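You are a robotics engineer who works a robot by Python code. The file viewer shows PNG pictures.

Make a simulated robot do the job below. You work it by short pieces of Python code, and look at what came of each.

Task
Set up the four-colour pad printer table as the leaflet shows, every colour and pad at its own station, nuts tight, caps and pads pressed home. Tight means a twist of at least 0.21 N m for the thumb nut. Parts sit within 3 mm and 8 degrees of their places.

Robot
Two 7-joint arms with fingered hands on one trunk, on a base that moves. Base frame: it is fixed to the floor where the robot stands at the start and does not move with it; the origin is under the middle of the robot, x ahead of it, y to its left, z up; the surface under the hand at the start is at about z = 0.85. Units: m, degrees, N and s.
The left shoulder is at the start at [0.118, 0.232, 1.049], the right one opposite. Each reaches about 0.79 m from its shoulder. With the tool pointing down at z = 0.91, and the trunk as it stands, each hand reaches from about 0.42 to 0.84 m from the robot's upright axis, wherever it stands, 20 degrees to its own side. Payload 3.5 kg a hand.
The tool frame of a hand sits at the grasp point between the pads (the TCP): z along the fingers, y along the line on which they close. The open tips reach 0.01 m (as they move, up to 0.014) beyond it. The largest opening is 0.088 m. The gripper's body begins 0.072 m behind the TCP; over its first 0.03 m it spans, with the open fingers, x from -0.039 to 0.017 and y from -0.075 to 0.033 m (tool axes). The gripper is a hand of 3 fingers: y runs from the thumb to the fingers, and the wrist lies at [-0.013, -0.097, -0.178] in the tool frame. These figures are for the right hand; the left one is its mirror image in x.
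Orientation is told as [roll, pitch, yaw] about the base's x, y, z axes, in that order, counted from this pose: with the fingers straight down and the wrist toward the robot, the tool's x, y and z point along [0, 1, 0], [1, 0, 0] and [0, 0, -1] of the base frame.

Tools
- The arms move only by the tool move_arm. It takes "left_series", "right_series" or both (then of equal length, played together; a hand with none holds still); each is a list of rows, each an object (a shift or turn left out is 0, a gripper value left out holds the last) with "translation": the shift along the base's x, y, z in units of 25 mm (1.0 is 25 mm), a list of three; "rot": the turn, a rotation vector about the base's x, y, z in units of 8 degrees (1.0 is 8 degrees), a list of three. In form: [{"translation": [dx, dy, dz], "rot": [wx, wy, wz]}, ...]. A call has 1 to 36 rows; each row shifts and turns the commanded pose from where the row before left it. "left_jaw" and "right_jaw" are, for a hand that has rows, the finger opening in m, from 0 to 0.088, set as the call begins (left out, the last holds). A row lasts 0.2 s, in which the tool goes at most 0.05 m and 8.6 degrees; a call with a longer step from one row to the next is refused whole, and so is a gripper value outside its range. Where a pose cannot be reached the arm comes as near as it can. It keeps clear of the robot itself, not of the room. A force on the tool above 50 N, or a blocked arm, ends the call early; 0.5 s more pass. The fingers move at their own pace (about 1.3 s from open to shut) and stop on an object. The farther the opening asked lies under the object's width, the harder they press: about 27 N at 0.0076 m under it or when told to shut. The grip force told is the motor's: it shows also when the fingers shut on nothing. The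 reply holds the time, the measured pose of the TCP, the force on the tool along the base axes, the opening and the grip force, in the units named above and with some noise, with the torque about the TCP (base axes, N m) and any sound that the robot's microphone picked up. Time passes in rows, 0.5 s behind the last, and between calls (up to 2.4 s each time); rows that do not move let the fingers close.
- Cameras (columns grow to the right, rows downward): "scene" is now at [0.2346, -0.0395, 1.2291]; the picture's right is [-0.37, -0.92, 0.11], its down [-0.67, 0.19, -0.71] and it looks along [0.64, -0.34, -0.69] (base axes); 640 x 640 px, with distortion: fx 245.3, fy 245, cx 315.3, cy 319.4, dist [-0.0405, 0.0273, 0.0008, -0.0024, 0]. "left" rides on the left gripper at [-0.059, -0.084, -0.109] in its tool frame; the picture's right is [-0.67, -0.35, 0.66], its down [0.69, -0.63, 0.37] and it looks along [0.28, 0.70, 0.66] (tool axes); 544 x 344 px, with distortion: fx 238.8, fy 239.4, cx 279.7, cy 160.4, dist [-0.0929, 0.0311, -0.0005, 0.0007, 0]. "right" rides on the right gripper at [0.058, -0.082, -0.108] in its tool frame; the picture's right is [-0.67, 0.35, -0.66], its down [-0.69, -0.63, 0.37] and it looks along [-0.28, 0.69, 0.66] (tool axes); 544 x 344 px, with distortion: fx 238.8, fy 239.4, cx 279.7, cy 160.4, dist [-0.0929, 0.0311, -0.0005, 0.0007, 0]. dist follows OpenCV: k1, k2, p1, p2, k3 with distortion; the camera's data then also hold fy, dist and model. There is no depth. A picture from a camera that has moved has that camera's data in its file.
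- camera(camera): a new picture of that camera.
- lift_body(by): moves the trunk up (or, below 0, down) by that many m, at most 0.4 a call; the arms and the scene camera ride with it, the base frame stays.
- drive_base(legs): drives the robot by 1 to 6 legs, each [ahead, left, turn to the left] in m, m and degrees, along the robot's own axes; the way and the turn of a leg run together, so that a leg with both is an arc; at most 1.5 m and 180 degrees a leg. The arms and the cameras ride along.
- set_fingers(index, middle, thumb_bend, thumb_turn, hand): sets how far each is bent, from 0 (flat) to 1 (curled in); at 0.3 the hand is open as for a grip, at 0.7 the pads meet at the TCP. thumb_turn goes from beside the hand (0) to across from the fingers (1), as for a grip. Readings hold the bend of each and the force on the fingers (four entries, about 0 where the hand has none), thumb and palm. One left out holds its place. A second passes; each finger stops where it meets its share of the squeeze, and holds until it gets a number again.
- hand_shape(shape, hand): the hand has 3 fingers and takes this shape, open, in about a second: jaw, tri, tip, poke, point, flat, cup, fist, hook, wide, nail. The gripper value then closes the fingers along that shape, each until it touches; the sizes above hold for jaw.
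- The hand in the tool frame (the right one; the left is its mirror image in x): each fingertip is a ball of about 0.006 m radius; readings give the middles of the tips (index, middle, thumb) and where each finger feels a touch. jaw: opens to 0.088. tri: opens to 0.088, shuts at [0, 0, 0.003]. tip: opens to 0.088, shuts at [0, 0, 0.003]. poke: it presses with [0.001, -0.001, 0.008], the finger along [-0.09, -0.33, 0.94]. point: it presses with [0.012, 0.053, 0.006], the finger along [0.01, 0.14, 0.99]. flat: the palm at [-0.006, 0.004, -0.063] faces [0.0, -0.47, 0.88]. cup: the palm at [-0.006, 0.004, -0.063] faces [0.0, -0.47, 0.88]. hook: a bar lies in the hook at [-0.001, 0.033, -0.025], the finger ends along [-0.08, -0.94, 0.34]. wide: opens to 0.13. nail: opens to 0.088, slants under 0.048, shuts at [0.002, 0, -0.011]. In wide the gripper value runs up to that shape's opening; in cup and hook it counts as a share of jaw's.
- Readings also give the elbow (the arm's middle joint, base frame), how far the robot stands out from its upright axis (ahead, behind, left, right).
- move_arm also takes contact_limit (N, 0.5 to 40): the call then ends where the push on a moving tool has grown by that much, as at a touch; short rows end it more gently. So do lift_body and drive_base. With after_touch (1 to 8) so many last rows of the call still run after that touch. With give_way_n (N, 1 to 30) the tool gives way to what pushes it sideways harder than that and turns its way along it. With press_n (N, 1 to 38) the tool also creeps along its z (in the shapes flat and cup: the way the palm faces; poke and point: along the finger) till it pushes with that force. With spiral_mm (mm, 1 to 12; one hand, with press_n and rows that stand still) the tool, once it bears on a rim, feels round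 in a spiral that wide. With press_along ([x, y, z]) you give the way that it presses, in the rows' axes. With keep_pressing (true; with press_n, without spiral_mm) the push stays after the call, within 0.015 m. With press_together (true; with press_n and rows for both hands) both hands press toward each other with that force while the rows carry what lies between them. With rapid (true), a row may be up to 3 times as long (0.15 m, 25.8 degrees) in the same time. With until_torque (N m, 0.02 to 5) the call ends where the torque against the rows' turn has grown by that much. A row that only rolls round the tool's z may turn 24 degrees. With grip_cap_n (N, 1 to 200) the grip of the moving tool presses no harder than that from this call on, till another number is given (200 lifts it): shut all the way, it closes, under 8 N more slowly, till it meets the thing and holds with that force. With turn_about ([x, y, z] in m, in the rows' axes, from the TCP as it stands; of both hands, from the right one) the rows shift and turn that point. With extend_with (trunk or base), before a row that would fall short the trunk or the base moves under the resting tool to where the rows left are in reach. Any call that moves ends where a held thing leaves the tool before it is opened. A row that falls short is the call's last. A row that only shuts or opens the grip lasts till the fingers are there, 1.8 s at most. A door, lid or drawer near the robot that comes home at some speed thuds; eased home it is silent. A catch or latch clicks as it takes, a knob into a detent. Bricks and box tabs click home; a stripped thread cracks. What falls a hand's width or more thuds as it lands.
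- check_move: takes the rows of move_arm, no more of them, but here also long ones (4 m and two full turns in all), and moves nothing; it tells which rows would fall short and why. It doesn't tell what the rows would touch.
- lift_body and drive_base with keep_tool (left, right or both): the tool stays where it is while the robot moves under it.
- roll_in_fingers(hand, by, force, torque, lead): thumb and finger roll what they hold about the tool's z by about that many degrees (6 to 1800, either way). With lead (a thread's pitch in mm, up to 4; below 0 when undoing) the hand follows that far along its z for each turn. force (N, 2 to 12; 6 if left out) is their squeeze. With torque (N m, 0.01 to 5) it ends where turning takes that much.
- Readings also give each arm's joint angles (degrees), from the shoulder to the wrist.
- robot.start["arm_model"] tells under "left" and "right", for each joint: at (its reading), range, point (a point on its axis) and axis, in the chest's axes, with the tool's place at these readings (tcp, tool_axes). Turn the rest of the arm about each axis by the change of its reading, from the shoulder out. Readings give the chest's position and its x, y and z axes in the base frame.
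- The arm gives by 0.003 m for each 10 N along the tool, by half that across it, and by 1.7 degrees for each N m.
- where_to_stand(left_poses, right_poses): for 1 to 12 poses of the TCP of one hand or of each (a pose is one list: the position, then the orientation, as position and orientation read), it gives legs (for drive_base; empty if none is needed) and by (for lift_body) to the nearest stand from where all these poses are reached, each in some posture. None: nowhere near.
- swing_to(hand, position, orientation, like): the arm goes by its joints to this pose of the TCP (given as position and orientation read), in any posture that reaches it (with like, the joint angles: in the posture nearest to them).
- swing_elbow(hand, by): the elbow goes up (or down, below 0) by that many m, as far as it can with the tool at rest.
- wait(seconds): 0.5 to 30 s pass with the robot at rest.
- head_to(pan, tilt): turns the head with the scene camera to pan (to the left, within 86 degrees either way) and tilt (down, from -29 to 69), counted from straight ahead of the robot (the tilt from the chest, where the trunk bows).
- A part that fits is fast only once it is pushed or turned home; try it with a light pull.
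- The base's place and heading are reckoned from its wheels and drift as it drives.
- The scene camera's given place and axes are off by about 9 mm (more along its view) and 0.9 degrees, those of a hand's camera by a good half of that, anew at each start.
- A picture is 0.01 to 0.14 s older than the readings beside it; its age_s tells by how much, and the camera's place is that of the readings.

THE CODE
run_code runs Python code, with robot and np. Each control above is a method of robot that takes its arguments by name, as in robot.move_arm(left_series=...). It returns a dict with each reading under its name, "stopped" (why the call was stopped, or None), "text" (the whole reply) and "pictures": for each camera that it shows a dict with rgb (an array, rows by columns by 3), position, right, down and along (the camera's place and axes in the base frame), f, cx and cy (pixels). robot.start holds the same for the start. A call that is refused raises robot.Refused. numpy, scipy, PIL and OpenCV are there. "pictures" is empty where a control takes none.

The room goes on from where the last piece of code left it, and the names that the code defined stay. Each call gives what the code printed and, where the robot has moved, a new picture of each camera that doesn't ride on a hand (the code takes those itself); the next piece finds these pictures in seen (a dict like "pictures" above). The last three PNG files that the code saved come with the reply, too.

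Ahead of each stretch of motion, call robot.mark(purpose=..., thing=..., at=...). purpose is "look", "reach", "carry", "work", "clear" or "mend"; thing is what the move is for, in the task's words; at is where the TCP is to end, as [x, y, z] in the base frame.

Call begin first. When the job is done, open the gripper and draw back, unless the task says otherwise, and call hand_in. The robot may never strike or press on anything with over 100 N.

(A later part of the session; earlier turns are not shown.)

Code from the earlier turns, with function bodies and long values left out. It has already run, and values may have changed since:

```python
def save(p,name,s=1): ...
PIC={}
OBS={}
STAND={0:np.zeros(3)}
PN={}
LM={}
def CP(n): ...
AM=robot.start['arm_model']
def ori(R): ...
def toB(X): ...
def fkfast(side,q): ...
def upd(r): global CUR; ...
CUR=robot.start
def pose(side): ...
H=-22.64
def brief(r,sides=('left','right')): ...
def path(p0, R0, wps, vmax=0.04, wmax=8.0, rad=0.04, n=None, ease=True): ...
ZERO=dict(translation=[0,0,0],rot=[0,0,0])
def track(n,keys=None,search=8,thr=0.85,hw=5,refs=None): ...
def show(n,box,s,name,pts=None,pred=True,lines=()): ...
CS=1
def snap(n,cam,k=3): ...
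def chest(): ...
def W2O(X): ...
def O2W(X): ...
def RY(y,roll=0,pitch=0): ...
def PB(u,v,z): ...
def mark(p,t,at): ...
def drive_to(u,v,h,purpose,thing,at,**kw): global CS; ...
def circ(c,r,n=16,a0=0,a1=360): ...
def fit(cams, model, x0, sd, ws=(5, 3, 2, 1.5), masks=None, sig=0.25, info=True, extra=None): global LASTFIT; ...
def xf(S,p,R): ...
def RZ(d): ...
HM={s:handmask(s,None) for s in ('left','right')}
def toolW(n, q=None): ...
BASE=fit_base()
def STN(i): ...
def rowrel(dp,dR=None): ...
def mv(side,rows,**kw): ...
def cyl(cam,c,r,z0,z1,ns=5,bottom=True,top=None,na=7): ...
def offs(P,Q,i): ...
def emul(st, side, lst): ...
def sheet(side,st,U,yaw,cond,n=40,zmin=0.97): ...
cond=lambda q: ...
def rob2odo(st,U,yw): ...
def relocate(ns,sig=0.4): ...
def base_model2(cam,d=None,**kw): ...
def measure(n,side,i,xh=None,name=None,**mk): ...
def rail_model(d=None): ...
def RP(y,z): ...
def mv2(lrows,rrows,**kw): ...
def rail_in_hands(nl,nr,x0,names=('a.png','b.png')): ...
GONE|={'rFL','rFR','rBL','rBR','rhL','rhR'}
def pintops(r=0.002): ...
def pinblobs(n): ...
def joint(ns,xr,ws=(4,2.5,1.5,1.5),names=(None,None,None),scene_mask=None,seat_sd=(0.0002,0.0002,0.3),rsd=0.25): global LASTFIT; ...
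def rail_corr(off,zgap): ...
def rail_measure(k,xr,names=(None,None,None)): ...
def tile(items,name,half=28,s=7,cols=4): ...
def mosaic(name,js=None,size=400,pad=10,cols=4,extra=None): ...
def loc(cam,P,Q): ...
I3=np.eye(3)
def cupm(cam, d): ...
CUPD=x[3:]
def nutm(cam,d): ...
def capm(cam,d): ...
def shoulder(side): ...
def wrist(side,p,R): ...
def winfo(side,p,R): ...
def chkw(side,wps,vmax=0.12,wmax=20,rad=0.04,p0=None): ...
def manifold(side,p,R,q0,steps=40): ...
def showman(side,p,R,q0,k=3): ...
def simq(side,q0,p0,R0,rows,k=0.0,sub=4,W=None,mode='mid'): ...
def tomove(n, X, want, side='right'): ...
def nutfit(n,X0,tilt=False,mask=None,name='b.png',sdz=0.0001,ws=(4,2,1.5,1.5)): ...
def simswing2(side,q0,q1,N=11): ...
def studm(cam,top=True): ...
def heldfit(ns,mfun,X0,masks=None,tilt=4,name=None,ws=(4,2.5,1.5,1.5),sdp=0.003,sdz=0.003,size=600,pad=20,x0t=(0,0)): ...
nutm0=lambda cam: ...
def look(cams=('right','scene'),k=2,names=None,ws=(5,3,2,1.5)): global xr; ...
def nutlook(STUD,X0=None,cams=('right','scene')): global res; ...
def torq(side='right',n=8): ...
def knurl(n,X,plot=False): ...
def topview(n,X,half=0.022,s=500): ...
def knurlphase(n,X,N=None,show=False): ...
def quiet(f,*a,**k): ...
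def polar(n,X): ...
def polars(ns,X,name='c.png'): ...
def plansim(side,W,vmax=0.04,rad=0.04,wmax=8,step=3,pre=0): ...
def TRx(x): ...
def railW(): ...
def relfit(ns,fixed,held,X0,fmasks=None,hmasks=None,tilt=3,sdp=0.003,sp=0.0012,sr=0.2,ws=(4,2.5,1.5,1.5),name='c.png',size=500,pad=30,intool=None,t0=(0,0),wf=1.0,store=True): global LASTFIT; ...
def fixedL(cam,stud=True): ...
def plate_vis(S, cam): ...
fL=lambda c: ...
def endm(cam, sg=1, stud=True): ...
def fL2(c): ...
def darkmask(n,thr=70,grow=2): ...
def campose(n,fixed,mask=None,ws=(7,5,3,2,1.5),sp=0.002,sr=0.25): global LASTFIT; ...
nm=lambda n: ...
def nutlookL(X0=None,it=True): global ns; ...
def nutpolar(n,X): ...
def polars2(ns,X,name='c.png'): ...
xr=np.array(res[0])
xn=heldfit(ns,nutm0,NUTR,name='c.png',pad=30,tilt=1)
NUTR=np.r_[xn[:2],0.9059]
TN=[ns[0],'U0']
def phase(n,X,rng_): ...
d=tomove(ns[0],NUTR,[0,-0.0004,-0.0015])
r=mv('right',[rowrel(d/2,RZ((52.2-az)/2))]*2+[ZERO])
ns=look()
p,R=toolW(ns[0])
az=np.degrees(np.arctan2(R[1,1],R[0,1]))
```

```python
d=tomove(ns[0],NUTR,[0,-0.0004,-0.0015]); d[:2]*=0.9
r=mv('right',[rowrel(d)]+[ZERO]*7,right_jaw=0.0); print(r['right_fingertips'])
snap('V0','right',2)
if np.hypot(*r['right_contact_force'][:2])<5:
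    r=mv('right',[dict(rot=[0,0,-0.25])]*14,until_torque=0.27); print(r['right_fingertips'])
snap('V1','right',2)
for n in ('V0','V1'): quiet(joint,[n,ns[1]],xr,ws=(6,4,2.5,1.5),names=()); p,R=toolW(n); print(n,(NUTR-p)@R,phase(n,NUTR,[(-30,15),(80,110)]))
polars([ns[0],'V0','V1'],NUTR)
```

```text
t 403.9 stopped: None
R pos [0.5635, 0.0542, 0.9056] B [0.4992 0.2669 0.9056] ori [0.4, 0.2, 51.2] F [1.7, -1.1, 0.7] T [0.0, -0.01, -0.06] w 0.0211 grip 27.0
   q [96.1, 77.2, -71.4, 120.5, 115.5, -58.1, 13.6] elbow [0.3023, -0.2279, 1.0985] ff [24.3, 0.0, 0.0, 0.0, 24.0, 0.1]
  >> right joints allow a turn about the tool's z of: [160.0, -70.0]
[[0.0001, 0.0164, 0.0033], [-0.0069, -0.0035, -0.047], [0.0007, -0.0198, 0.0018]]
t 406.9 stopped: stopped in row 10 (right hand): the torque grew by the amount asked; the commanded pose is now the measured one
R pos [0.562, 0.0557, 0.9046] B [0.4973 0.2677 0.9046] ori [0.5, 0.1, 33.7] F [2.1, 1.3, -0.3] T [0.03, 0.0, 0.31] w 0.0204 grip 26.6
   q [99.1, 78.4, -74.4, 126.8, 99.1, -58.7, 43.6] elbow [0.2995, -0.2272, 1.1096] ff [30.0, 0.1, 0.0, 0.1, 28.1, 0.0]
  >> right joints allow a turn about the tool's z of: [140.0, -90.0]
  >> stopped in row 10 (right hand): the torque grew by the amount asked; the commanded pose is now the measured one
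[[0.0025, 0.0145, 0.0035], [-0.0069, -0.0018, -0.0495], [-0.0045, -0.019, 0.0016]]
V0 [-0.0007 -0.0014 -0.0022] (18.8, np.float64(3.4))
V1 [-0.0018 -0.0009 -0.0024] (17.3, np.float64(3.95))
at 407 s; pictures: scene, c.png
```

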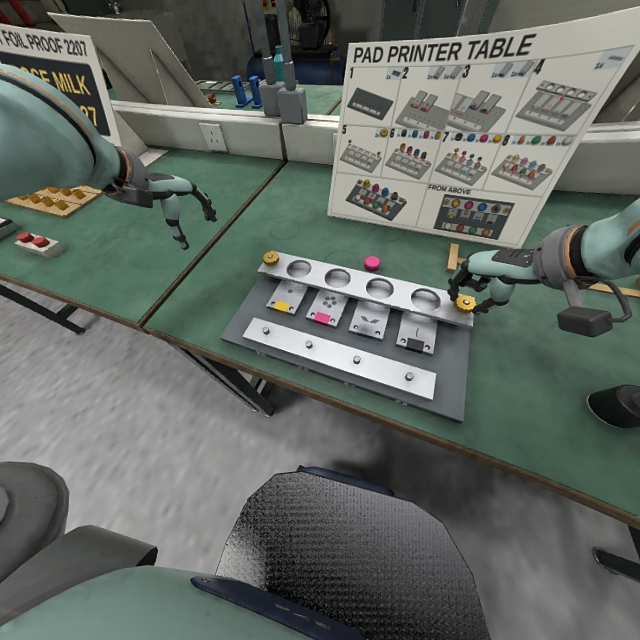

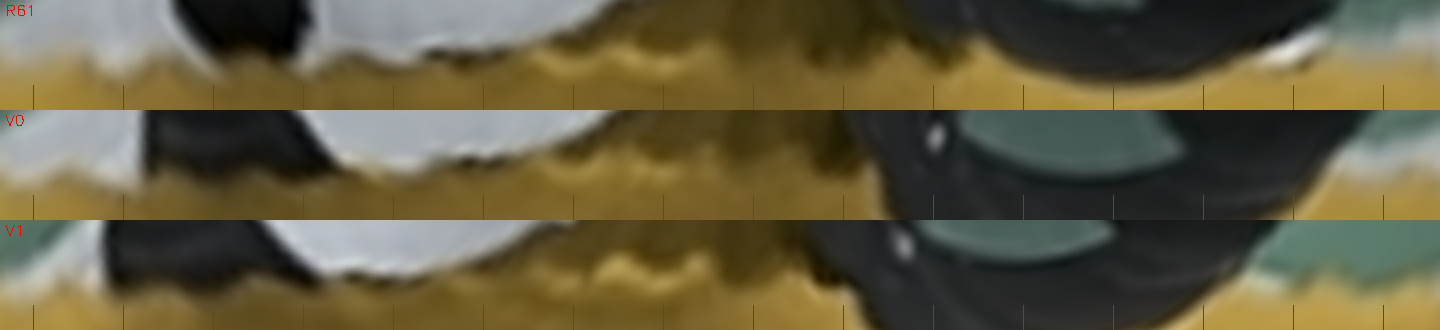

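```python
def simseq(side,q0,p,R,legs,vmax=0.04,rad=0.04,detail=False):
    q=np.array(q0,float); lim=np.array(AM[side]['range'])
    for name,W in legs:
        rows=path(p,R,W,vmax=vmax,rad=rad); o=simq(side,q,p,R,rows)
        Q=np.array([a[0] for a in o]); E=np.array([toB(a[1]) for a in o]); mg=np.minimum(Q-lim[:,0],lim[:,1]-Q); j=np.unravel_index(mg.argmin(),mg.shape)
        over=E[E[:,0]>0.27]
        p=np.array(W[-1][0]); 
        for w in W:
            if w[1] is not None: R=w[1]
        q=Q[-1]; print('%-8s rows %2d q'%(name,len(rows)),q.round(0),'elb',E[-1].round(2),'margin %.0f (j%d)'%(mg.min(),j[1]+1),'min elbow z over bench',over[:,2].min().round(2) if len(over) else None,'err %.3f'%np.linalg.norm(o[-1][2]-p))
    return q,p,R
def HOLE(i): return xr[:3]+RZ(BASE[3]+xr[5])@np.array([0,STN(i),0])
cupP=lambda k,z:W2O(np.r_[LM[k][:2],z]); holeP=lambda i,z:W2O(np.r_[HOLE(i)[:2],z])
p,R=pose('right'); q0=CUR['right_joint angles']
def cuplegs(k,i,yp,yd,via=None,via2=None,first=None):
    return [('to '+k,(first or [])+(via or [])+[(cupP(k,0.96),RY(yp))]),('down',[(cupP(k,0.886),None)]),('carry',[(cupP(k,0.985),None)]+(via2 or [])+[(holeP(i,0.985),RY(yd)),(holeP(i,0.91),None)]),('up',[(holeP(i,0.97),None)])]
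L=[('up',[(p+[0,0,0.06],None)])]+cuplegs('cupK',4,90,50,None,[(PB(0.47,0.2,0.985),RY(70))])+cuplegs('cupM',2,75,55,[(PB(0.48,0.15,0.97),RY(65))],[(PB(0.48,0.15,0.985),RY(65))])
L+=cuplegs('cupY',1,0,55,[(PB(0.52,0.15,0.98),RY(30)),(PB(0.47,-0.08,0.98),RY(10))],[(PB(0.47,-0.08,0.99),RY(10)),(PB(0.52,0.2,0.99),RY(30))])
L+=cuplegs('cupB',3,-15,45,[(PB(0.53,0.15,0.98),RY(20)),(PB(0.50,-0.1,0.98),RY(0))],[(PB(0.50,-0.1,0.99),RY(0)),(PB(0.52,0.2,0.99),RY(30))])
simseq('right',q0,p,R,L);
```

```text
up       rows  2 q [106.  80. -72. 124. 112. -65.  42.] elb [ 0.36 -0.09  1.13] margin 18 (j4) min elbow z over bench 1.12 err 0.000
to cupK  rows  8 q [ 93. 119. -72. 125. 163. -77. -41.] elb [ 0.18 -0.17  1.15] margin 1 (j5) min elbow z over bench 1.13 err 0.004
down     rows  2 q [ 87. 117. -81. 128. 155. -63. -52.] elb [ 0.19 -0.17  1.14] margin 5 (j5) min elbow z over bench None err 0.000
carry    rows 13 q [105.  67. -78. 125.  91. -66.  66.] elb [ 0.4  -0.04  1.11] margin 1 (j5) min elbow z over bench 1.11 err 0.000
up       rows  2 q [113.  69. -75. 122. 104. -70.  63.] elb [ 0.39 -0.04  1.15] margin 20 (j4) min elbow z over bench 1.13 err 0.000
to cupM  rows 11 q [102. 136. -86. 123. 163. -82. -41.] elb [ 0.09 -0.17  1.14] margin 1 (j5) min elbow z over bench 1.14 err 0.006
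down     rows  2 q [ 101.  134. -100.  126.  155.  -67.  -53.] elb [ 0.1  -0.17  1.14] margin 4 (j5) min elbow z over bench None err 0.000
carry    rows 19 q [117.  40. -86. 103.  92. -61.  68.] elb [0.44 0.11 1.13] margin 1 (j5) min elbow z over bench 1.13 err 0.000
up       rows  2 q [123.  41. -83. 100. 103. -66.  64.] elb [0.43 0.1  1.17] margin 42 (j4) min elbow z over bench 1.15 err 0.000
to cupY  rows 20 q [115. 146. -97. 107. 127. -72.   8.] elb [ 0.04 -0.17  1.1 ] margin 1 (j2) min elbow z over bench 1.15 err 0.020
down     rows  2 q [ 111.  146. -110.  109.  120.  -53.   -1.] elb [ 0.04 -0.17  1.1 ] margin 1 (j2) min elbow z over bench None err 0.016
carry    rows 26 q [108.  23. -71.  86.  90. -77.  66.] elb [0.45 0.18 1.07] margin 1 (j2) min elbow z over bench 1.07 err 0.000
up       rows  2 q [114.  24. -68.  84.  98. -81.  65.] elb [0.44 0.18 1.11] margin 47 (j2) min elbow z over bench 1.09 err 0.000
to cupB  rows 24 q [ 99. 137. -96.  86. 130. -59.   6.] elb [ 0.09 -0.17  1.14] margin 9 (j2) min elbow z over bench 1.11 err 0.000
down     rows  2 q [ 101.  135. -110.   89.  127.  -44.    0.] elb [ 0.09 -0.17  1.13] margin 11 (j2) min elbow z over bench None err 0.000
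carry    rows 24 q [102.  50. -70. 116.  89. -82.  81.] elb [0.44 0.03 1.08] margin 10 (j2) min elbow z over bench 1.08 err 0.000
up       rows  2 q [109.  51. -67. 114. 100. -85.  79.] elb [0.44 0.04 1.12] margin 29 (j4) min elbow z over bench 1.1 err 0.000
at 407 s; pictures: none, as the robot has not moved
```

```python
p,R=pose('left'); q0=CUR['left_joint angles']
L=cuplegs('cupK',4,-50,-20,[(PB(0.47,0.40,0.985),RY(-20))],None)+cuplegs('cupM',2,-55,-10,None,[(PB(0.47,0.25,0.985),RY(-35))])
simseq('left',q0,p,R,L)
for k,y in (('cupK',-50),('cupM',-55),('cupM',-62)):
    print(k,winfo('left',cupP(k,0.886),RY(y)),winfo('left',cupP(k,0.985),RY(y)))
print(robot.where_to_stand(left_poses=[[*map(float,cupP('cupK',0.886)),*map(float,ori(RY(-50)))],[*map(float,cupP('cupM',0.886)),*map(float,ori(RY(-58)))],[*map(float,cupP('cupM',0.97)),*map(float,ori(RY(-58)))]])['text'])
for k,y in (('cupK',60),('cupK',75),('cupM',45),('cupM',60)):
    print('right',k,y,winfo('right',cupP(k,0.886),RY(y))); M=showman('right',cupP(k,0.886),RY(y),[60,90,-30,125,120,-80,0],k=2)
```

```text
to cupK  rows 19 q [116.  -7. -57.  71.  89. -91.  70.] elb [0.36 0.43 1.07] margin 16 (j2) min elbow z over bench 1.07 err 0.000
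down     rows  2 q [108.  -8. -64.  74.  80. -85.  71.] elb [0.36 0.43 1.03] margin 15 (j2) min elbow z over bench 1.03 err 0.000
carry    rows 12 q [  99.   33.  -63.  110.   89. -103.  100.] elb [0.38 0.65 1.04] margin 15 (j2) min elbow z over bench 1.04 err 0.000
up       rows  2 q [ 106.   35.  -59.  108.   98. -106.  100.] elb [0.38 0.65 1.08] margin 35 (j4) min elbow z over bench 1.06 err 0.000
to cupM  rows 11 q [129. -22. -53.  41.  90. -80.  53.] elb [0.3  0.35 1.1 ] margin 1 (j2) min elbow z over bench 1.08 err 0.027
down     rows  2 q [123. -22. -68.  45.  90. -69.  55.] elb [0.3  0.36 1.07] margin 1 (j2) min elbow z over bench 1.07 err 0.027
carry    rows 19 q [105.  64. -76. 124.  89. -84.  97.] elb [0.31 0.77 1.11] margin 1 (j2) min elbow z over bench 1.08 err 0.000
up       rows  2 q [112.  65. -73. 122. 100. -88.  94.] elb [0.3  0.77 1.14] margin 21 (j4) min elbow z over bench 1.13 err 0.000
cupK (0.506, 5.7) (0.519, 5.7)
cupM (0.568, 7.1) (0.579, 7.1)
cupM (0.569, -1.1) (0.58, -1.1)
legs: [[0.0, -0.15, 0.0]]
by: 0.0
right cupK 60 (0.268, 89.7)
    [ 39. 134. -42. 137. 160. -28. -51.] [ 0.165 -0.13   1.225]
    [ 51. 130. -51. 137. 148. -32. -38.] [ 0.159 -0.147  1.203]
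    [ 66. 127. -64. 138. 139. -37. -29.] [ 0.154 -0.161  1.181]
    [ 82. 125. -78. 138. 133. -41. -23.] [ 0.15  -0.171  1.16 ]
    [ 99. 125. -93. 138. 129. -46. -18.] [ 0.148 -0.178  1.141]
    [ 116.  126. -108.  138.  125.  -51.  -14.] [ 0.145 -0.183  1.12 ]
    [ 133.  128. -123.  137.  122.  -57.   -9.] [ 0.143 -0.187  1.094]
    [ 150.  132. -136.  137.  120.  -66.   -4.] [ 0.142 -0.188  1.059]
right cupK 75 (0.292, 103.4)
    [ 46. 126. -45. 131. 160. -44. -55.] [ 0.176 -0.151  1.194]
    [ 62. 123. -59. 132. 153. -47. -47.] [ 0.172 -0.163  1.174]
    [ 78. 122. -74. 133. 148. -50. -42.] [ 0.17  -0.171  1.157]
    [ 95. 121. -89. 133. 144. -53. -38.] [ 0.168 -0.176  1.143]
    [ 112.  122. -105.  133.  140.  -56.  -34.] [ 0.166 -0.181  1.128]
    [ 129.  123. -121.  132.  137.  -60.  -30.] [ 0.164 -0.184  1.11 ]
    [ 146.  126. -135.  131.  134.  -66.  -25.] [ 0.162 -0.187  1.085]
right cupM 45 (0.277, 93.6)
    [ 62. 143. -76. 136. 161. -32. -55.] [ 0.089 -0.128  1.222]
    [ 75. 142. -83. 136. 148. -36. -42.] [ 0.076 -0.143  1.195]
    [ 89. 142. -93. 136. 138. -43. -30.] [ 0.064 -0.156  1.163]
    [ 105.  143. -103.  136.  131.  -52.  -21.] [ 0.055 -0.166  1.124]
right cupM 60 (0.301, 107.0)
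    [ 71. 138. -80. 131. 162. -46. -60.] [ 0.097 -0.147  1.197]
    [ 86. 138. -90. 131. 153. -52. -50.] [ 0.085 -0.16   1.167]
    [ 103.  138. -101.  131.  145.  -58.  -40.] [ 0.076 -0.171  1.132]
    [ 119.  141. -112.  130.  140.  -67.  -31.] [ 0.071 -0.177  1.093]
    [ 135.  145. -121.  130.  136.  -78.  -22.] [ 0.07  -0.178  1.046]
at 407 s; pictures: scene
```

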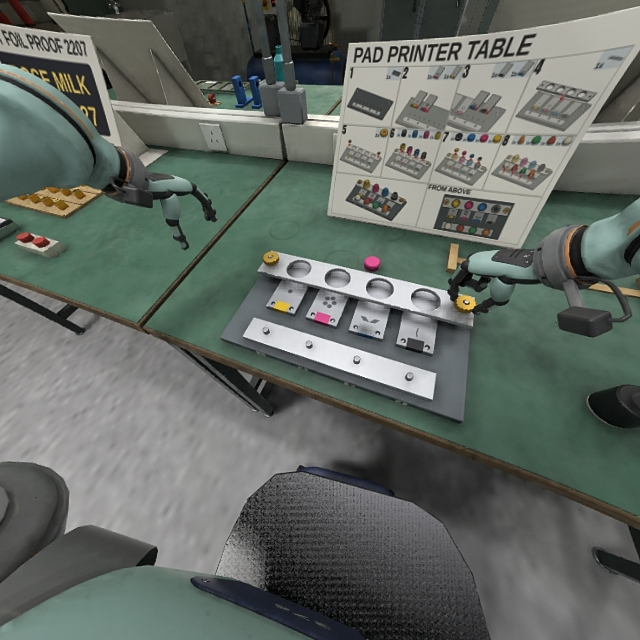

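```python
LIM={s:np.array(AM[s]['range']) for s in('left','right')}
def mg(side,q): return np.minimum(q-LIM[side][:,0],LIM[side][:,1]-q).min()
def pick_post(side,p,R,seeds,zmin=0.0,zt=None,show=False):
    M=[]
    for s in seeds: M+=manifold(side,p,R,s)
    M=[m for m in M if m[1][2]>zmin or toB(m[1])[0]<0.2]
    if not M: return None
    q,e=max(M,key=lambda m:min(mg(side,m[0]),35)-(0 if zt is None else 60*abs(m[1][2]-zt)))
    if show: print('   post',q.round(0),'elb',toB(e).round(2),'margin %.0f'%mg(side,q))
    return q
def swinginfo(side,q0,q1,N=21,show=False):
    C,c=chest(); out=[]
    for f in np.linspace(0,1,N):
        p,R,pts,_=fkfast(side,np.array(q0)+(np.array(q1)-q0)*f); out.append(np.r_[toB(C@p+c),np.degrees(np.arccos(min(1,-(C@R[:,2])[2]))),toB(C@pts[3]+c)])
    o=np.array(out); ob=o[o[:,4]>0.27]
    print('   swing: tcp z %.3f..%.3f, max u %.2f, tilt %.0f, elbow min z over bench %s'%(o[:,2].min(),o[:,2].max(),o[:,0].max(),o[:,3].max(),ob[:,6].min().round(2) if len(ob) else None))
    if show: print(o[::2].round(2))
    return o
sA=[-16,58,73,122,127,-120,40]; sB=[100,70,-65,120,105,-75,60]
for k,i,yp,yd in [('cupK',4,70,50),('cupM',2,45,50),('cupM',2,60,50),('cupY',1,0,55),('cupY',1,-20,55),('cupB',3,-20,45)]:
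    print(k,yp,winfo('right',cupP(k,0.886),RY(yp)))
    for s in (sA,sB):
        qa=pick_post('right',cupP(k,0.99),RY(yp),[s],0.97,0.98,True)
        if qa is None: continue
        qb=pick_post('right',holeP(i,0.985),RY(yd),[sB],1.05,1.13,True); swinginfo('right',qa,qb)
```

```text
cupK 70 (0.284, 98.9)
   post [  18.   81.   35.  125.  150. -109.   19.] elb [ 0.22 -0.19  1.  ] margin 14
   post [106.  67. -64. 121. 107. -79.  64.] elb [ 0.4  -0.04  1.13] margin 23
   swing: tcp z 0.982..0.990, max u 0.50, tilt 9, elbow min z over bench 0.99
   post [ 154.  126. -119.  129.  147.  -85.   -4.] elb [ 0.17 -0.19  1.09] margin 15
   post [106.  67. -64. 121. 107. -79.  64.] elb [ 0.4  -0.04  1.13] margin 23
   swing: tcp z 0.985..1.009, max u 0.51, tilt 17, elbow min z over bench 1.13
cupM 45 (0.277, 93.6)
   post [  -9.   73.   65.  127.  147. -114.   31.] elb [ 0.13 -0.2   0.98] margin 17
   post [115.  39. -69. 100. 101. -83.  73.] elb [0.44 0.11 1.13] margin 44
   swing: tcp z 0.965..0.990, max u 0.52, tilt 30, elbow min z over bench 0.91
cupM 60 (0.301, 107.0)
   post [ -14.   77.   64.  122.  154. -111.   12.] elb [ 0.13 -0.2   1.  ] margin 10
   post [115.  39. -69. 100. 101. -83.  73.] elb [0.44 0.11 1.13] margin 44
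   swing: tcp z 0.953..0.990, max u 0.52, tilt 29, elbow min z over bench 0.92
cupY 0 (0.391, 66.2)
   post [ -22.   69.   77.  103.  124. -115.   34.] elb [ 0.08 -0.2   0.99] margin 40
   post [117.  25. -69.  83. 101. -81.  64.] elb [0.44 0.18 1.12] margin 48
   swing: tcp z 0.877..0.990, max u 0.62, tilt 41, elbow min z over bench 0.87
cupY -20 (0.361, 43.8)
   post [ -21.   68.   76.  110.  114. -120.   58.] elb [ 0.09 -0.19  0.98] margin 34
   post [117.  25. -69.  83. 101. -81.  64.] elb [0.44 0.18 1.12] margin 48
   swing: tcp z 0.882..0.990, max u 0.62, tilt 41, elbow min z over bench 0.87
cupB -20 (0.455, 44.2)
   post [  -5.   74.   68.   84.  105. -118.   39.] elb [ 0.15 -0.2   0.98] margin 46
   post [113.  52. -69. 113. 102. -84.  78.] elb [0.43 0.04 1.14] margin 31
   swing: tcp z 0.943..1.003, max u 0.64, tilt 19, elbow min z over bench 0.94
   post [ 144.  140. -106.   86.  110.  -92.   29.] elb [ 0.1  -0.18  1.05] margin 7
   post [113.  52. -69. 113. 102. -84.  78.] elb [0.43 0.04 1.14] margin 31
   swing: tcp z 0.985..1.109, max u 0.64, tilt 17, elbow min z over bench 1.14
at 407 s; pictures: none, as the robot has not moved
```

```python
def curstand():
    x,y,hd=CUR['robot x, y, heading']; U=toB(O2W(np.array([x,y,0]))); return np.array([U[0],U[1],hd-H+np.degrees(STAND[CS][2])])
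print(curstand())
def asif(st):
    # maps odometry poses so that the robot, where it is, sees them as from stand st
    x,y,hd=CUR['robot x, y, heading']; c=np.array([x,y,0]); cs=curstand(); c2=PB(st[0],st[1],0); Rz=RZ(cs[2]-st[2])
    return lambda p,R:(c+Rz@(np.array(p)-c2),None if R is None else Rz@R)
def simstand(side,st,legs,q0=None,p0=None,verbose=True):
    f=asif(st); p,R=p0 or pose(side); L=[(n,[f(*w) for w in W]) for n,W in legs]
    return simseq(side,q0 if q0 is not None else CUR[side+'_joint angles'],p,R,L)
p,R=pose('right'); p0=(p+[0,0,0.07],R); q0=simq('right',CUR['right_joint angles'],p,R,path(p,R,[(p0[0],None)]))[-1][0]
for st in [(0.0,0.33,-10),(-0.01,0.35,-8),(0,0.35,-5)]:
    print('STAND',st)
    L=cuplegs('cupK',4,40,40,None,None)+cuplegs('cupM',2,30,45,[(PB(0.46,0.12,0.97),RY(35))],[(PB(0.46,0.15,0.985),RY(35))])
    L+=cuplegs('cupY',1,-25,50,[(PB(0.49,0.1,0.98),RY(10))],[(PB(0.50,0.12,0.99),RY(10))])
    L+=cuplegs('cupB',3,-35,40,[(PB(0.50,0.05,0.98),RY(0))],[(PB(0.50,0.05,0.99),RY(0))])
    simstand('right',st,[l for l in L],q0,p0)
```

```text
[-0.0059  0.3257  8.442 ]
STAND (0.0, 0.33, -10)
to cupK  rows  2 q [102.  94. -70. 132. 117. -61.  30.] elb [ 0.3  -0.14  1.14] margin 12 (j4) min elbow z over bench 1.14 err 0.000
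down     rows  2 q [ 92.  92. -75. 134. 100. -51.  32.] elb [ 0.31 -0.14  1.11] margin 10 (j4) min elbow z over bench 1.11 err 0.000
carry    rows 12 q [113.  40. -81. 108.  90. -67.  70.] elb [0.45 0.1  1.12] margin 10 (j4) min elbow z over bench 1.12 err 0.000
up       rows  2 q [120.  42. -77. 106. 101. -70.  67.] elb [0.44 0.1  1.15] margin 37 (j4) min elbow z over bench 1.14 err 0.000
to cupM  rows 11 q [100. 112. -73. 132. 123. -58.  19.] elb [ 0.21 -0.17  1.14] margin 12 (j4) min elbow z over bench 1.14 err 0.000
down     rows  2 q [ 91. 110. -80. 135. 106. -44.  20.] elb [ 0.23 -0.17  1.13] margin 9 (j4) min elbow z over bench None err 0.000
carry    rows 19 q [120.  13. -80.  82.  94. -66.  66.] elb [0.42 0.24 1.11] margin 9 (j4) min elbow z over bench 1.11 err 0.000
up       rows  2 q [125.  14. -76.  80. 102. -71.  63.] elb [0.41 0.24 1.14] margin 37 (j2) min elbow z over bench 1.13 err 0.000
to cupY  rows 20 q [108. 119. -90. 113. 103. -67.  56.] elb [ 0.18 -0.18  1.14] margin 18 (j4) min elbow z over bench 1.15 err 0.000
down     rows  2 q [102. 117. -98. 116.  89. -52.  60.] elb [ 0.19 -0.18  1.14] margin 28 (j4) min elbow z over bench None err 0.000
carry    rows 26 q [121.  -3. -76.  61.  98. -65.  53.] elb [0.38 0.31 1.09] margin 19 (j4) min elbow z over bench 1.09 err 0.000
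up       rows  2 q [127.  -1. -72.  58. 105. -71.  51.] elb [0.37 0.31 1.12] margin 21 (j2) min elbow z over bench 1.11 err 0.000
to cupB  rows 24 q [106. 109. -91.  91. 105. -66.  53.] elb [ 0.23 -0.17  1.14] margin 23 (j4) min elbow z over bench 1.13 err 0.000
down     rows  2 q [ 99. 107. -97.  93.  96. -52.  55.] elb [ 0.24 -0.17  1.13] margin 39 (j2) min elbow z over bench None err 0.000
carry    rows 24 q [117.  26. -81.  97.  91. -68.  74.] elb [0.44 0.17 1.12] margin 24 (j4) min elbow z over bench 1.12 err 0.000
up       rows  2 q [123.  28. -77.  95. 100. -72.  71.] elb [0.43 0.17 1.15] margin 47 (j1) min elbow z over bench 1.14 err 0.000
STAND (-0.01, 0.35, -8)
to cupK  rows  3 q [100. 100. -70. 130. 121. -60.  23.] elb [ 0.28 -0.15  1.14] margin 14 (j4) min elbow z over bench 1.14 err 0.000
down     rows  2 q [ 91.  98. -75. 132. 104. -49.  24.] elb [ 0.29 -0.15  1.12] margin 12 (j4) min elbow z over bench 1.12 err 0.000
carry    rows 12 q [111.  45. -80. 110.  91. -67.  68.] elb [0.44 0.07 1.11] margin 12 (j4) min elbow z over bench 1.11 err 0.000
up       rows  2 q [117.  47. -77. 108. 102. -70.  65.] elb [0.43 0.07 1.15] margin 35 (j4) min elbow z over bench 1.13 err 0.000
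to cupM  rows 11 q [ 98. 116. -74. 129. 127. -58.  12.] elb [ 0.19 -0.17  1.15] margin 15 (j4) min elbow z over bench 1.14 err 0.000
down     rows  2 q [ 90. 114. -82. 132. 112. -43.  10.] elb [ 0.21 -0.17  1.14] margin 12 (j4) min elbow z over bench None err 0.000
carry    rows 19 q [117.  19. -80.  87.  93. -67.  66.] elb [0.43 0.21 1.11] margin 12 (j4) min elbow z over bench 1.11 err 0.000
up       rows  2 q [123.  20. -76.  84. 102. -71.  64.] elb [0.42 0.21 1.14] margin 43 (j2) min elbow z over bench 1.13 err 0.000
to cupY  rows 20 q [105. 120. -89. 109. 105. -65.  51.] elb [ 0.17 -0.18  1.14] margin 20 (j4) min elbow z over bench 1.15 err 0.000
down     rows  2 q [ 99. 119. -97. 111.  92. -50.  54.] elb [ 0.18 -0.18  1.14] margin 27 (j2) min elbow z over bench None err 0.000
carry    rows 26 q [119.   4. -77.  68.  96. -66.  55.] elb [0.4  0.28 1.09] margin 21 (j4) min elbow z over bench 1.09 err 0.000
up       rows  2 q [124.   5. -72.  65. 104. -72.  53.] elb [0.39 0.28 1.13] margin 28 (j2) min elbow z over bench 1.11 err 0.000
to cupB  rows 24 q [102. 109. -90.  85. 107. -65.  47.] elb [ 0.23 -0.17  1.14] margin 24 (j4) min elbow z over bench 1.13 err 0.000
down     rows  2 q [ 96. 108. -95.  88. 100. -50.  48.] elb [ 0.24 -0.17  1.13] margin 38 (j2) min elbow z over bench None err 0.000
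carry    rows 24 q [114.  32. -80. 101.  90. -69.  73.] elb [0.45 0.14 1.11] margin 24 (j4) min elbow z over bench 1.11 err 0.000
up       rows  2 q [120.  34. -77.  98. 100. -73.  70.] elb [0.44 0.14 1.15] margin 44 (j4) min elbow z over bench 1.13 err 0.000
STAND (0, 0.35, -5)
to cupK  rows  5 q [ 99. 108. -71. 134. 123. -59.  21.] elb [ 0.24 -0.16  1.14] margin 10 (j4) min elbow z over bench 1.14 err 0.000
down     rows  2 q [ 91. 105. -77. 137. 104. -46.  22.] elb [ 0.25 -0.16  1.13] margin 7 (j4) min elbow z over bench None err 0.000
carry    rows 12 q [110.  50. -79. 116.  90. -69.  72.] elb [0.44 0.04 1.11] margin 8 (j4) min elbow z over bench 1.11 err 0.000
up       rows  2 q [116.  52. -76. 114. 101. -73.  69.] elb [0.43 0.04 1.15] margin 29 (j4) min elbow z over bench 1.13 err 0.000
to cupM  rows 11 q [ 99. 124. -76. 132. 130. -57.   9.] elb [ 0.15 -0.17  1.15] margin 11 (j4) min elbow z over bench 1.14 err 0.000
down     rows  2 q [ 92. 121. -86. 135. 113. -41.   6.] elb [ 0.17 -0.18  1.15] margin 9 (j4) min elbow z over bench None err 0.000
carry    rows 19 q [116.  23. -79.  93.  91. -70.  72.] elb [0.44 0.19 1.11] margin 9 (j4) min elbow z over bench 1.11 err 0.000
up       rows  2 q [121.  25. -75.  91. 100. -74.  69.] elb [0.43 0.19 1.14] margin 47 (j2) min elbow z over bench 1.13 err 0.000
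to cupY  rows 20 q [103. 128. -89. 111. 107. -64.  48.] elb [ 0.13 -0.18  1.14] margin 15 (j4) min elbow z over bench 1.14 err 0.000
down     rows  2 q [ 99. 126. -99. 113.  93. -48.  51.] elb [ 0.14 -0.18  1.14] margin 20 (j2) min elbow z over bench None err 0.000
carry    rows 26 q [117.   9. -76.  75.  93. -69.  61.] elb [0.41 0.26 1.09] margin 17 (j4) min elbow z over bench 1.09 err 0.000
up       rows  2 q [122.  10. -72.  72. 101. -74.  59.] elb [0.41 0.26 1.12] margin 33 (j2) min elbow z over bench 1.11 err 0.000
to cupB  rows 24 q [100. 116. -89.  88. 108. -63.  45.] elb [ 0.19 -0.18  1.14] margin 19 (j4) min elbow z over bench 1.13 err 0.000
down     rows  2 q [ 94. 114. -97.  90. 101. -48.  46.] elb [ 0.2  -0.18  1.13] margin 31 (j2) min elbow z over bench None err 0.000
carry    rows 24 q [112.  36. -78. 106.  89. -74.  78.] elb [0.45 0.12 1.11] margin 19 (j4) min elbow z over bench 1.11 err 0.000
up       rows  2 q [118.  38. -75. 104.  99. -77.  75.] elb [0.44 0.12 1.14] margin 38 (j4) min elbow z over bench 1.13 err 0.000
at 407 s; pictures: none, as the robot has not moved
```

```python
p,R=pose('right'); mark('clear','thumb nut',p+[0,0,0.06])
r=mv('right',[ZERO],right_jaw=0.044)
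p,R=pose('right'); r=mv('right',path(p,R,[(p+[0,0,0.06],None)],vmax=0.025))
mark('reach','black cup',cupP('cupK',0.96))
r=upd(robot.hand_shape(shape='tri',hand='right'))
for k in ('nut2',): (GONE.add(k) if isinstance(GONE,set) else GONE.append(k))
r=drive_to(-0.01,0.35,-9,'reach','black cup',cupP('cupK',0.96),keep_tool='left'); brief(r)
ns=look(('right','scene','left'),3)
for n in ns: OBS[n]=track(n,search=10); print(n,len(OBS[n]))
save(PIC[ns[0]]['p'],'a.png',2.5); show(ns[1],(0,0,640,640),2,'b.png')
```

```text
t 408.3 stopped: None
R pos [0.5615, 0.0553, 0.9051] B [0.4969 0.2672 0.9051] ori [0.5, 0.2, 33.4] F [0.0, 0.3, -0.2] T [-0.02, -0.02, 0.02] w 0.045 grip 0.2
   q [99.3, 78.4, -74.5, 126.9, 99.0, -59.1, 44.4] elbow [0.2996, -0.2285, 1.1094] ff [0.1, 0.0, 0.1, 0.0, 0.1, 0.0]
  >> right joints allow a turn about the tool's z of: [140.0, -90.0]
t 409.3 stopped: None
R pos [0.5622, 0.0562, 0.9651] B [0.4972 0.2683 0.9651] ori [0.5, 0.2, 33.4] F [-0.1, 0.8, -0.2] T [0.04, 0.02, 0.03] w 0.0446 grip 0.0
   q [106.4, 79.6, -71.5, 124.1, 111.7, -65.6, 42.5] elbow [0.2954, -0.2222, 1.1341] ff [0.0, 0.0, 0.1, 0.1, 0.0, 0.0]
  >> right joints allow a turn about the tool's z of: [130.0, -70.0]
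leg [-0.0041  0.0244] -17.442038151009854 -> [0.1364, 0.3228, -32.8] None
t 413.2 stopped: None
L pos [0.7296, 0.4938, 0.9547] B [0.4833 0.7366 0.9547] ori [-0.4, 0.2, -23.5] F [-0.7, -0.1, -0.2] T [0.01, 0.03, -0.03] w 0.0698 grip 0.1
   q [61.0, 140.7, -58.1, 126.8, 116.2, -39.0, 36.1] elbow [0.417, 0.6954, 1.2263] ff [0.0, 0.1, 0.1, 0.0, 0.0, 0.0]
R pos [0.4763, -0.0372, 0.9656] B [0.4539 0.149  0.9656] ori [0.6, 0.2, 16.1] F [0.8, -0.2, 1.3] T [-0.05, -0.03, -0.01] w 0.0865 grip 0.1
   q [106.4, 79.5, -71.4, 123.9, 111.8, -65.6, 42.4] elbow [0.1381, -0.2238, 1.1327] ff [0.0, 0.0, 0.0, 0.0, 0.0, 0.0]
R62 7
P62 13
L62 0
at 413 s; pictures: scene, a.png, b.png
```

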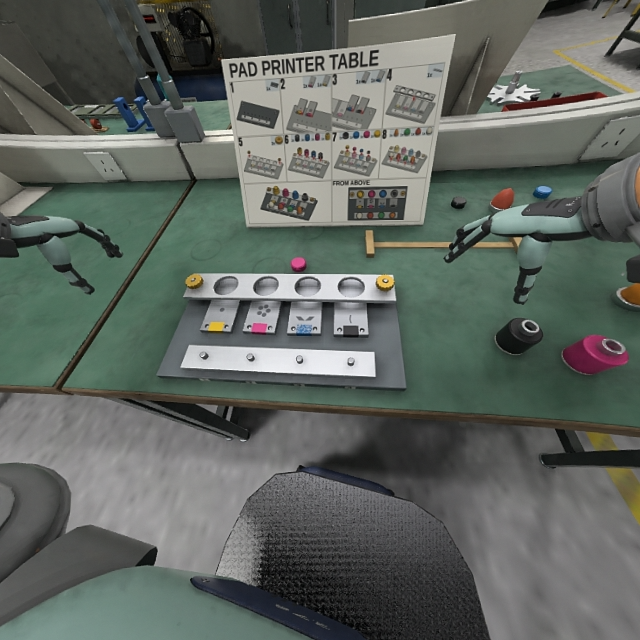

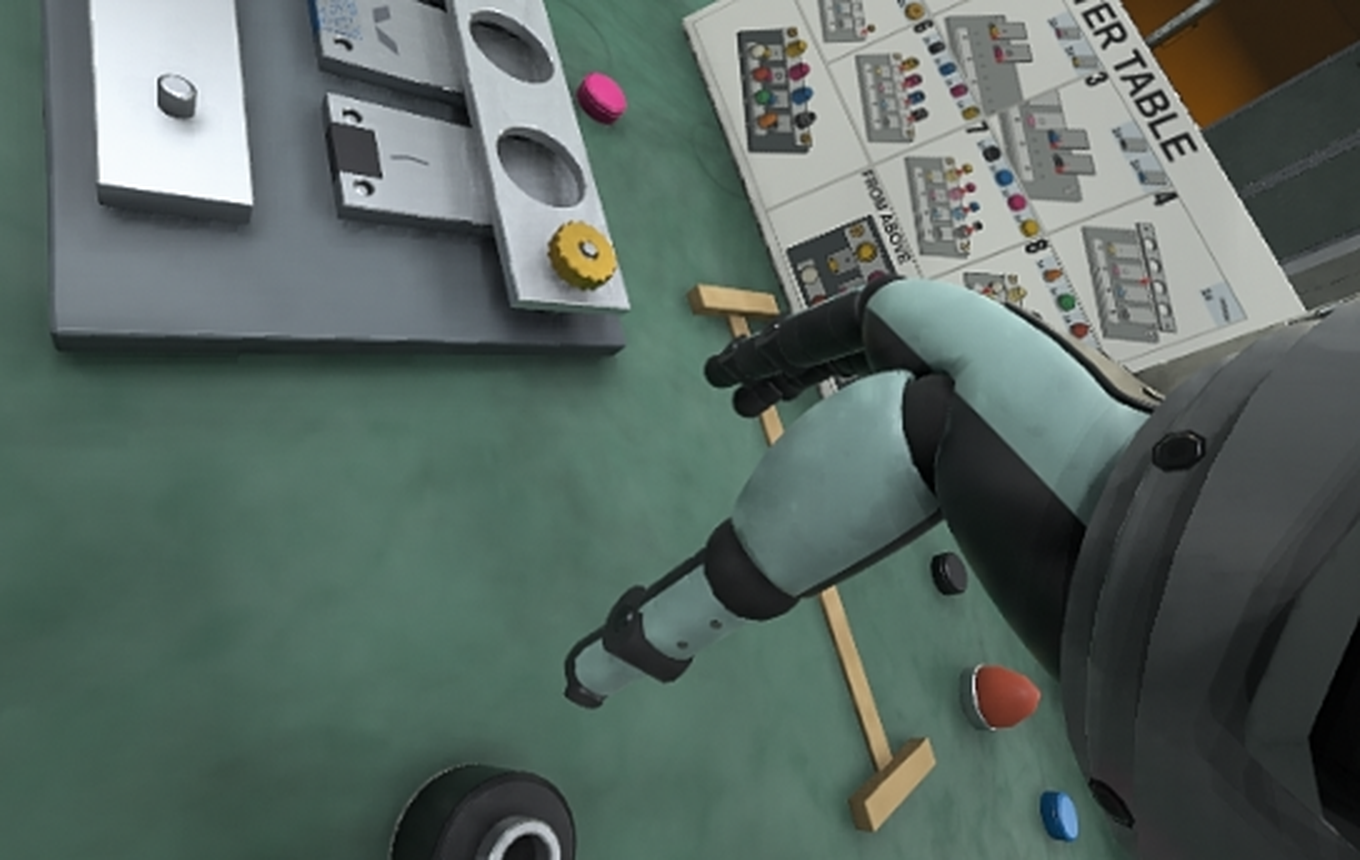

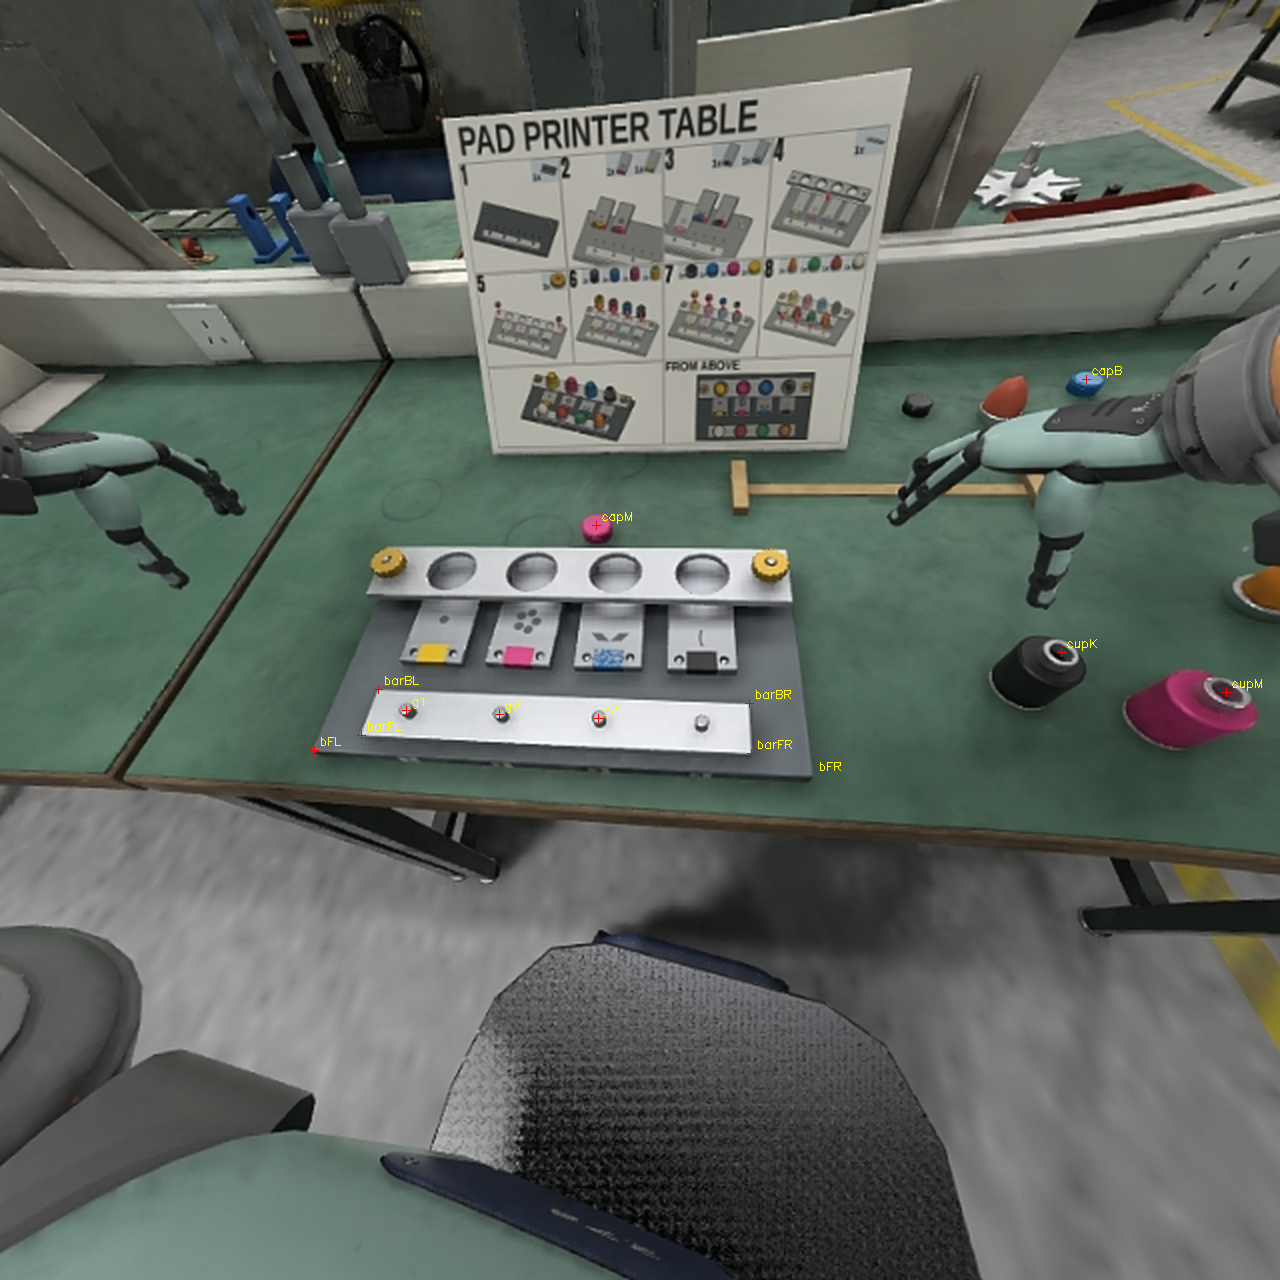

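```python
relocate(ns[:2]); Zo=RZ(-np.degrees(STAND[CS][2])); print(curstand())
for n in ns[:2]: PN.pop(n,None)
res=joint(ns[:2],xr,ws=(5,3,2,1.5),names=())
p,R=pose('right'); mark('reach','black cup',cupP('cupK',0.884))
W=[(cupP('cupK',0.945),RY(40))]
rows=plansim('right',W,vmax=0.03,step=10); r=mv('right',rows+[ZERO],right_jaw=0.066,grip_cap_n=18)
ns=look(('right','scene'),3); save(PIC[ns[0]]['p'],'a.png',2.5); print(r['right_fingertips'])
```

```text
stand 5 [-0.229  -0.5594] 1.0077107048167484 rms px 0.48
[-0.0045  0.3498 -9.1523]
R62 corr [-0.18  0.28 -1.01] [-0.   -0.08 -0.04] n 345 med 0.19
P62 corr [ 0.15 -0.05 -1.28] [-0.03  0.06 -0.  ] n 431 med 0.15
plates [[0.24, 0.23, -0.83], [0.11, -0.28, -1.29], [-0.29, -0.24, 1.36], [-0.06, -0.41, 1.05]]
rail [0.4921 0.443  0.8906] [-0.09  0.06 -0.31]
hole mouths off stud tops (L,R) mm [[1.04, -0.37, -22.01], [-0.91, -0.36, -21.5]]
5 every row is in reach
   [105.  82. -71. 125. 112. -65.  41.] elb [ 0.207 -0.159  1.132] tcp [0.449 0.139 0.963]
   [ 97.  98. -70. 130. 118. -58.  23.] elb [ 0.124 -0.186  1.131] tcp [0.415 0.065 0.945]
t 414.7 stopped: None
R pos [0.4076, -0.1006, 0.9453] B [0.4149 0.0641 0.9453] ori [0.1, 0.1, 16.1] F [0.4, 0.1, -0.6] T [-0.04, -0.01, -0.03] w 0.0641 grip 0.0
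   q [96.5, 98.1, -69.0, 129.5, 118.2, -58.7, 22.8] elbow [0.0394, -0.218, 1.1304] ff [0.1, 0.0, 0.0, 0.0, 0.1, 0.0]
  >> right joints allow a turn about the tool's z of: [130.0, -60.0]
[[0.0073, 0.0388, 0.0035], [-0.0071, 0.0388, 0.003], [0.0002, -0.0386, 0.002]]
at 415 s; pictures: scene, a.png
```

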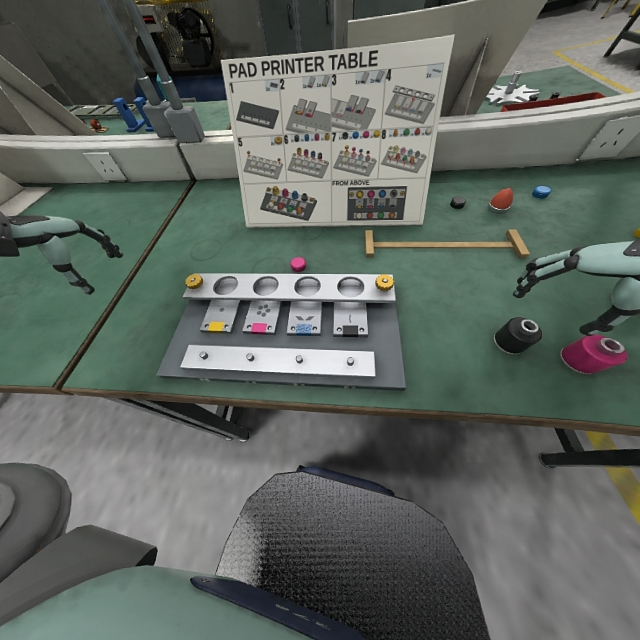

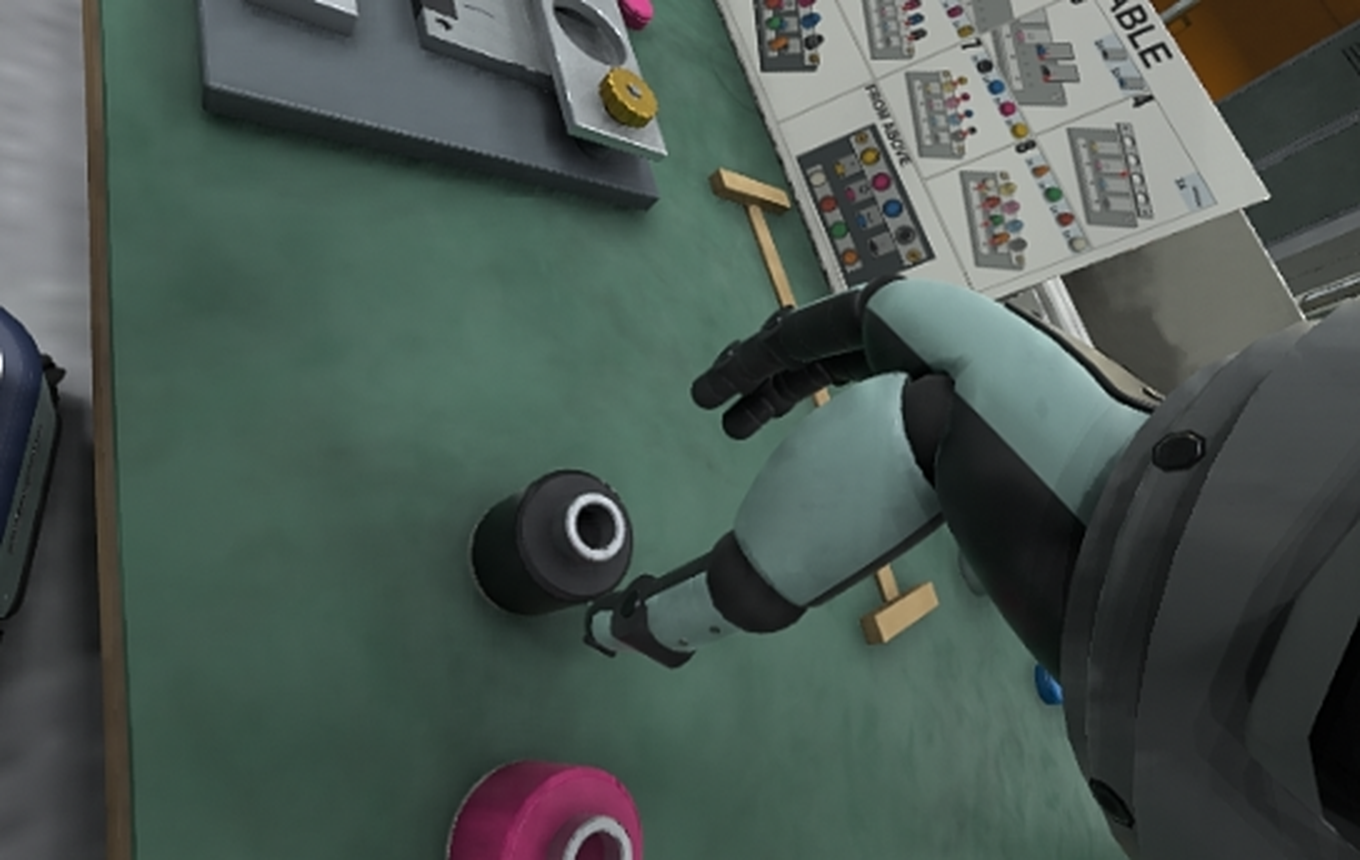

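```python
def cupm2(cam,d):
    # origin: neck top. R body radius, hs shoulder depth, ch chamfer, ro/ri neck radii, hh total height
    R,hs,ch,ro,ri,hh=d; O=np.zeros(2); a=np.degrees(np.arctan2(cam[1],cam[0]))
    o=[circ((0,0,0),ri,24),circ((0,0,0),ro,24),cyl(cam,O,R,-hh+0.003,-hs-ch,8,False),circ((0,0,-hh+0.002),R,14,a-60,a+60),circ((0,0,-hs-ch*0.5),R-ch*0.3,12,a+115,a+245)]
    return np.vstack(o)
print(CUPD)
cams=[CP(n) for n in [ns[0],ns[1],'P62']]
x=fit(cams,lambda x:[xf(cupm2(loc(c['position'],x[:3],I3),x[3:]),x[:3],I3) for c in cams],np.r_[LM['cupK'],0.0223,0.009,0.002,0.0105,0.0078,0.0505],[.002,.002,.0005]+[.001,.002,.0001,.001,.001,.0005],ws=(3,2,1.5,1.5))
print(toB(x[:3]),x[3:].round(4)); mosaic('a.png',size=550,cols=3); CUPD=x[3:]
cupm0=lambda cam:cupm2(cam,CUPD)
def pickfit(n,mfun,X0,ws=(5,3,2,1.5),name='b.png',mask=None):
    m=HM['right'].copy() if mask is None else mask
    xx=heldfit([n],mfun,X0,tilt=0.001,sdz=0.00005,name=name,ws=ws,masks=[m],size=650); p,R=toolW(n); print('part',toB(xx[:3]).round(4),'in tool',(((xx[:3]-p)@R)*1000).round(1)); return xx[:3]
X=pickfit(ns[0],cupm0,x[:3],mask=np.zeros((344,544),bool))
```

```text
[0.0223 0.0074 0.0041 0.0105 0.0078 0.0484]
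  fit n=269/270 med 0.20 px, inl 0.93 sd [0.0001 0.     0.0001 0.0001 0.0002 0.0001 0.     0.0001 0.0002]
[0.415  0.0706 0.8987] [0.0226 0.0099 0.002  0.0108 0.0077 0.0492]
  fit n=89/90 med 0.11 px, inl 0.94 sd [0.0001 0.     0.0001 0.001  0.001 ]
part [0.415  0.0706 0.8987] in tool [-0.9  1.5 45.5]
at 415 s; pictures: a.png, b.png
```

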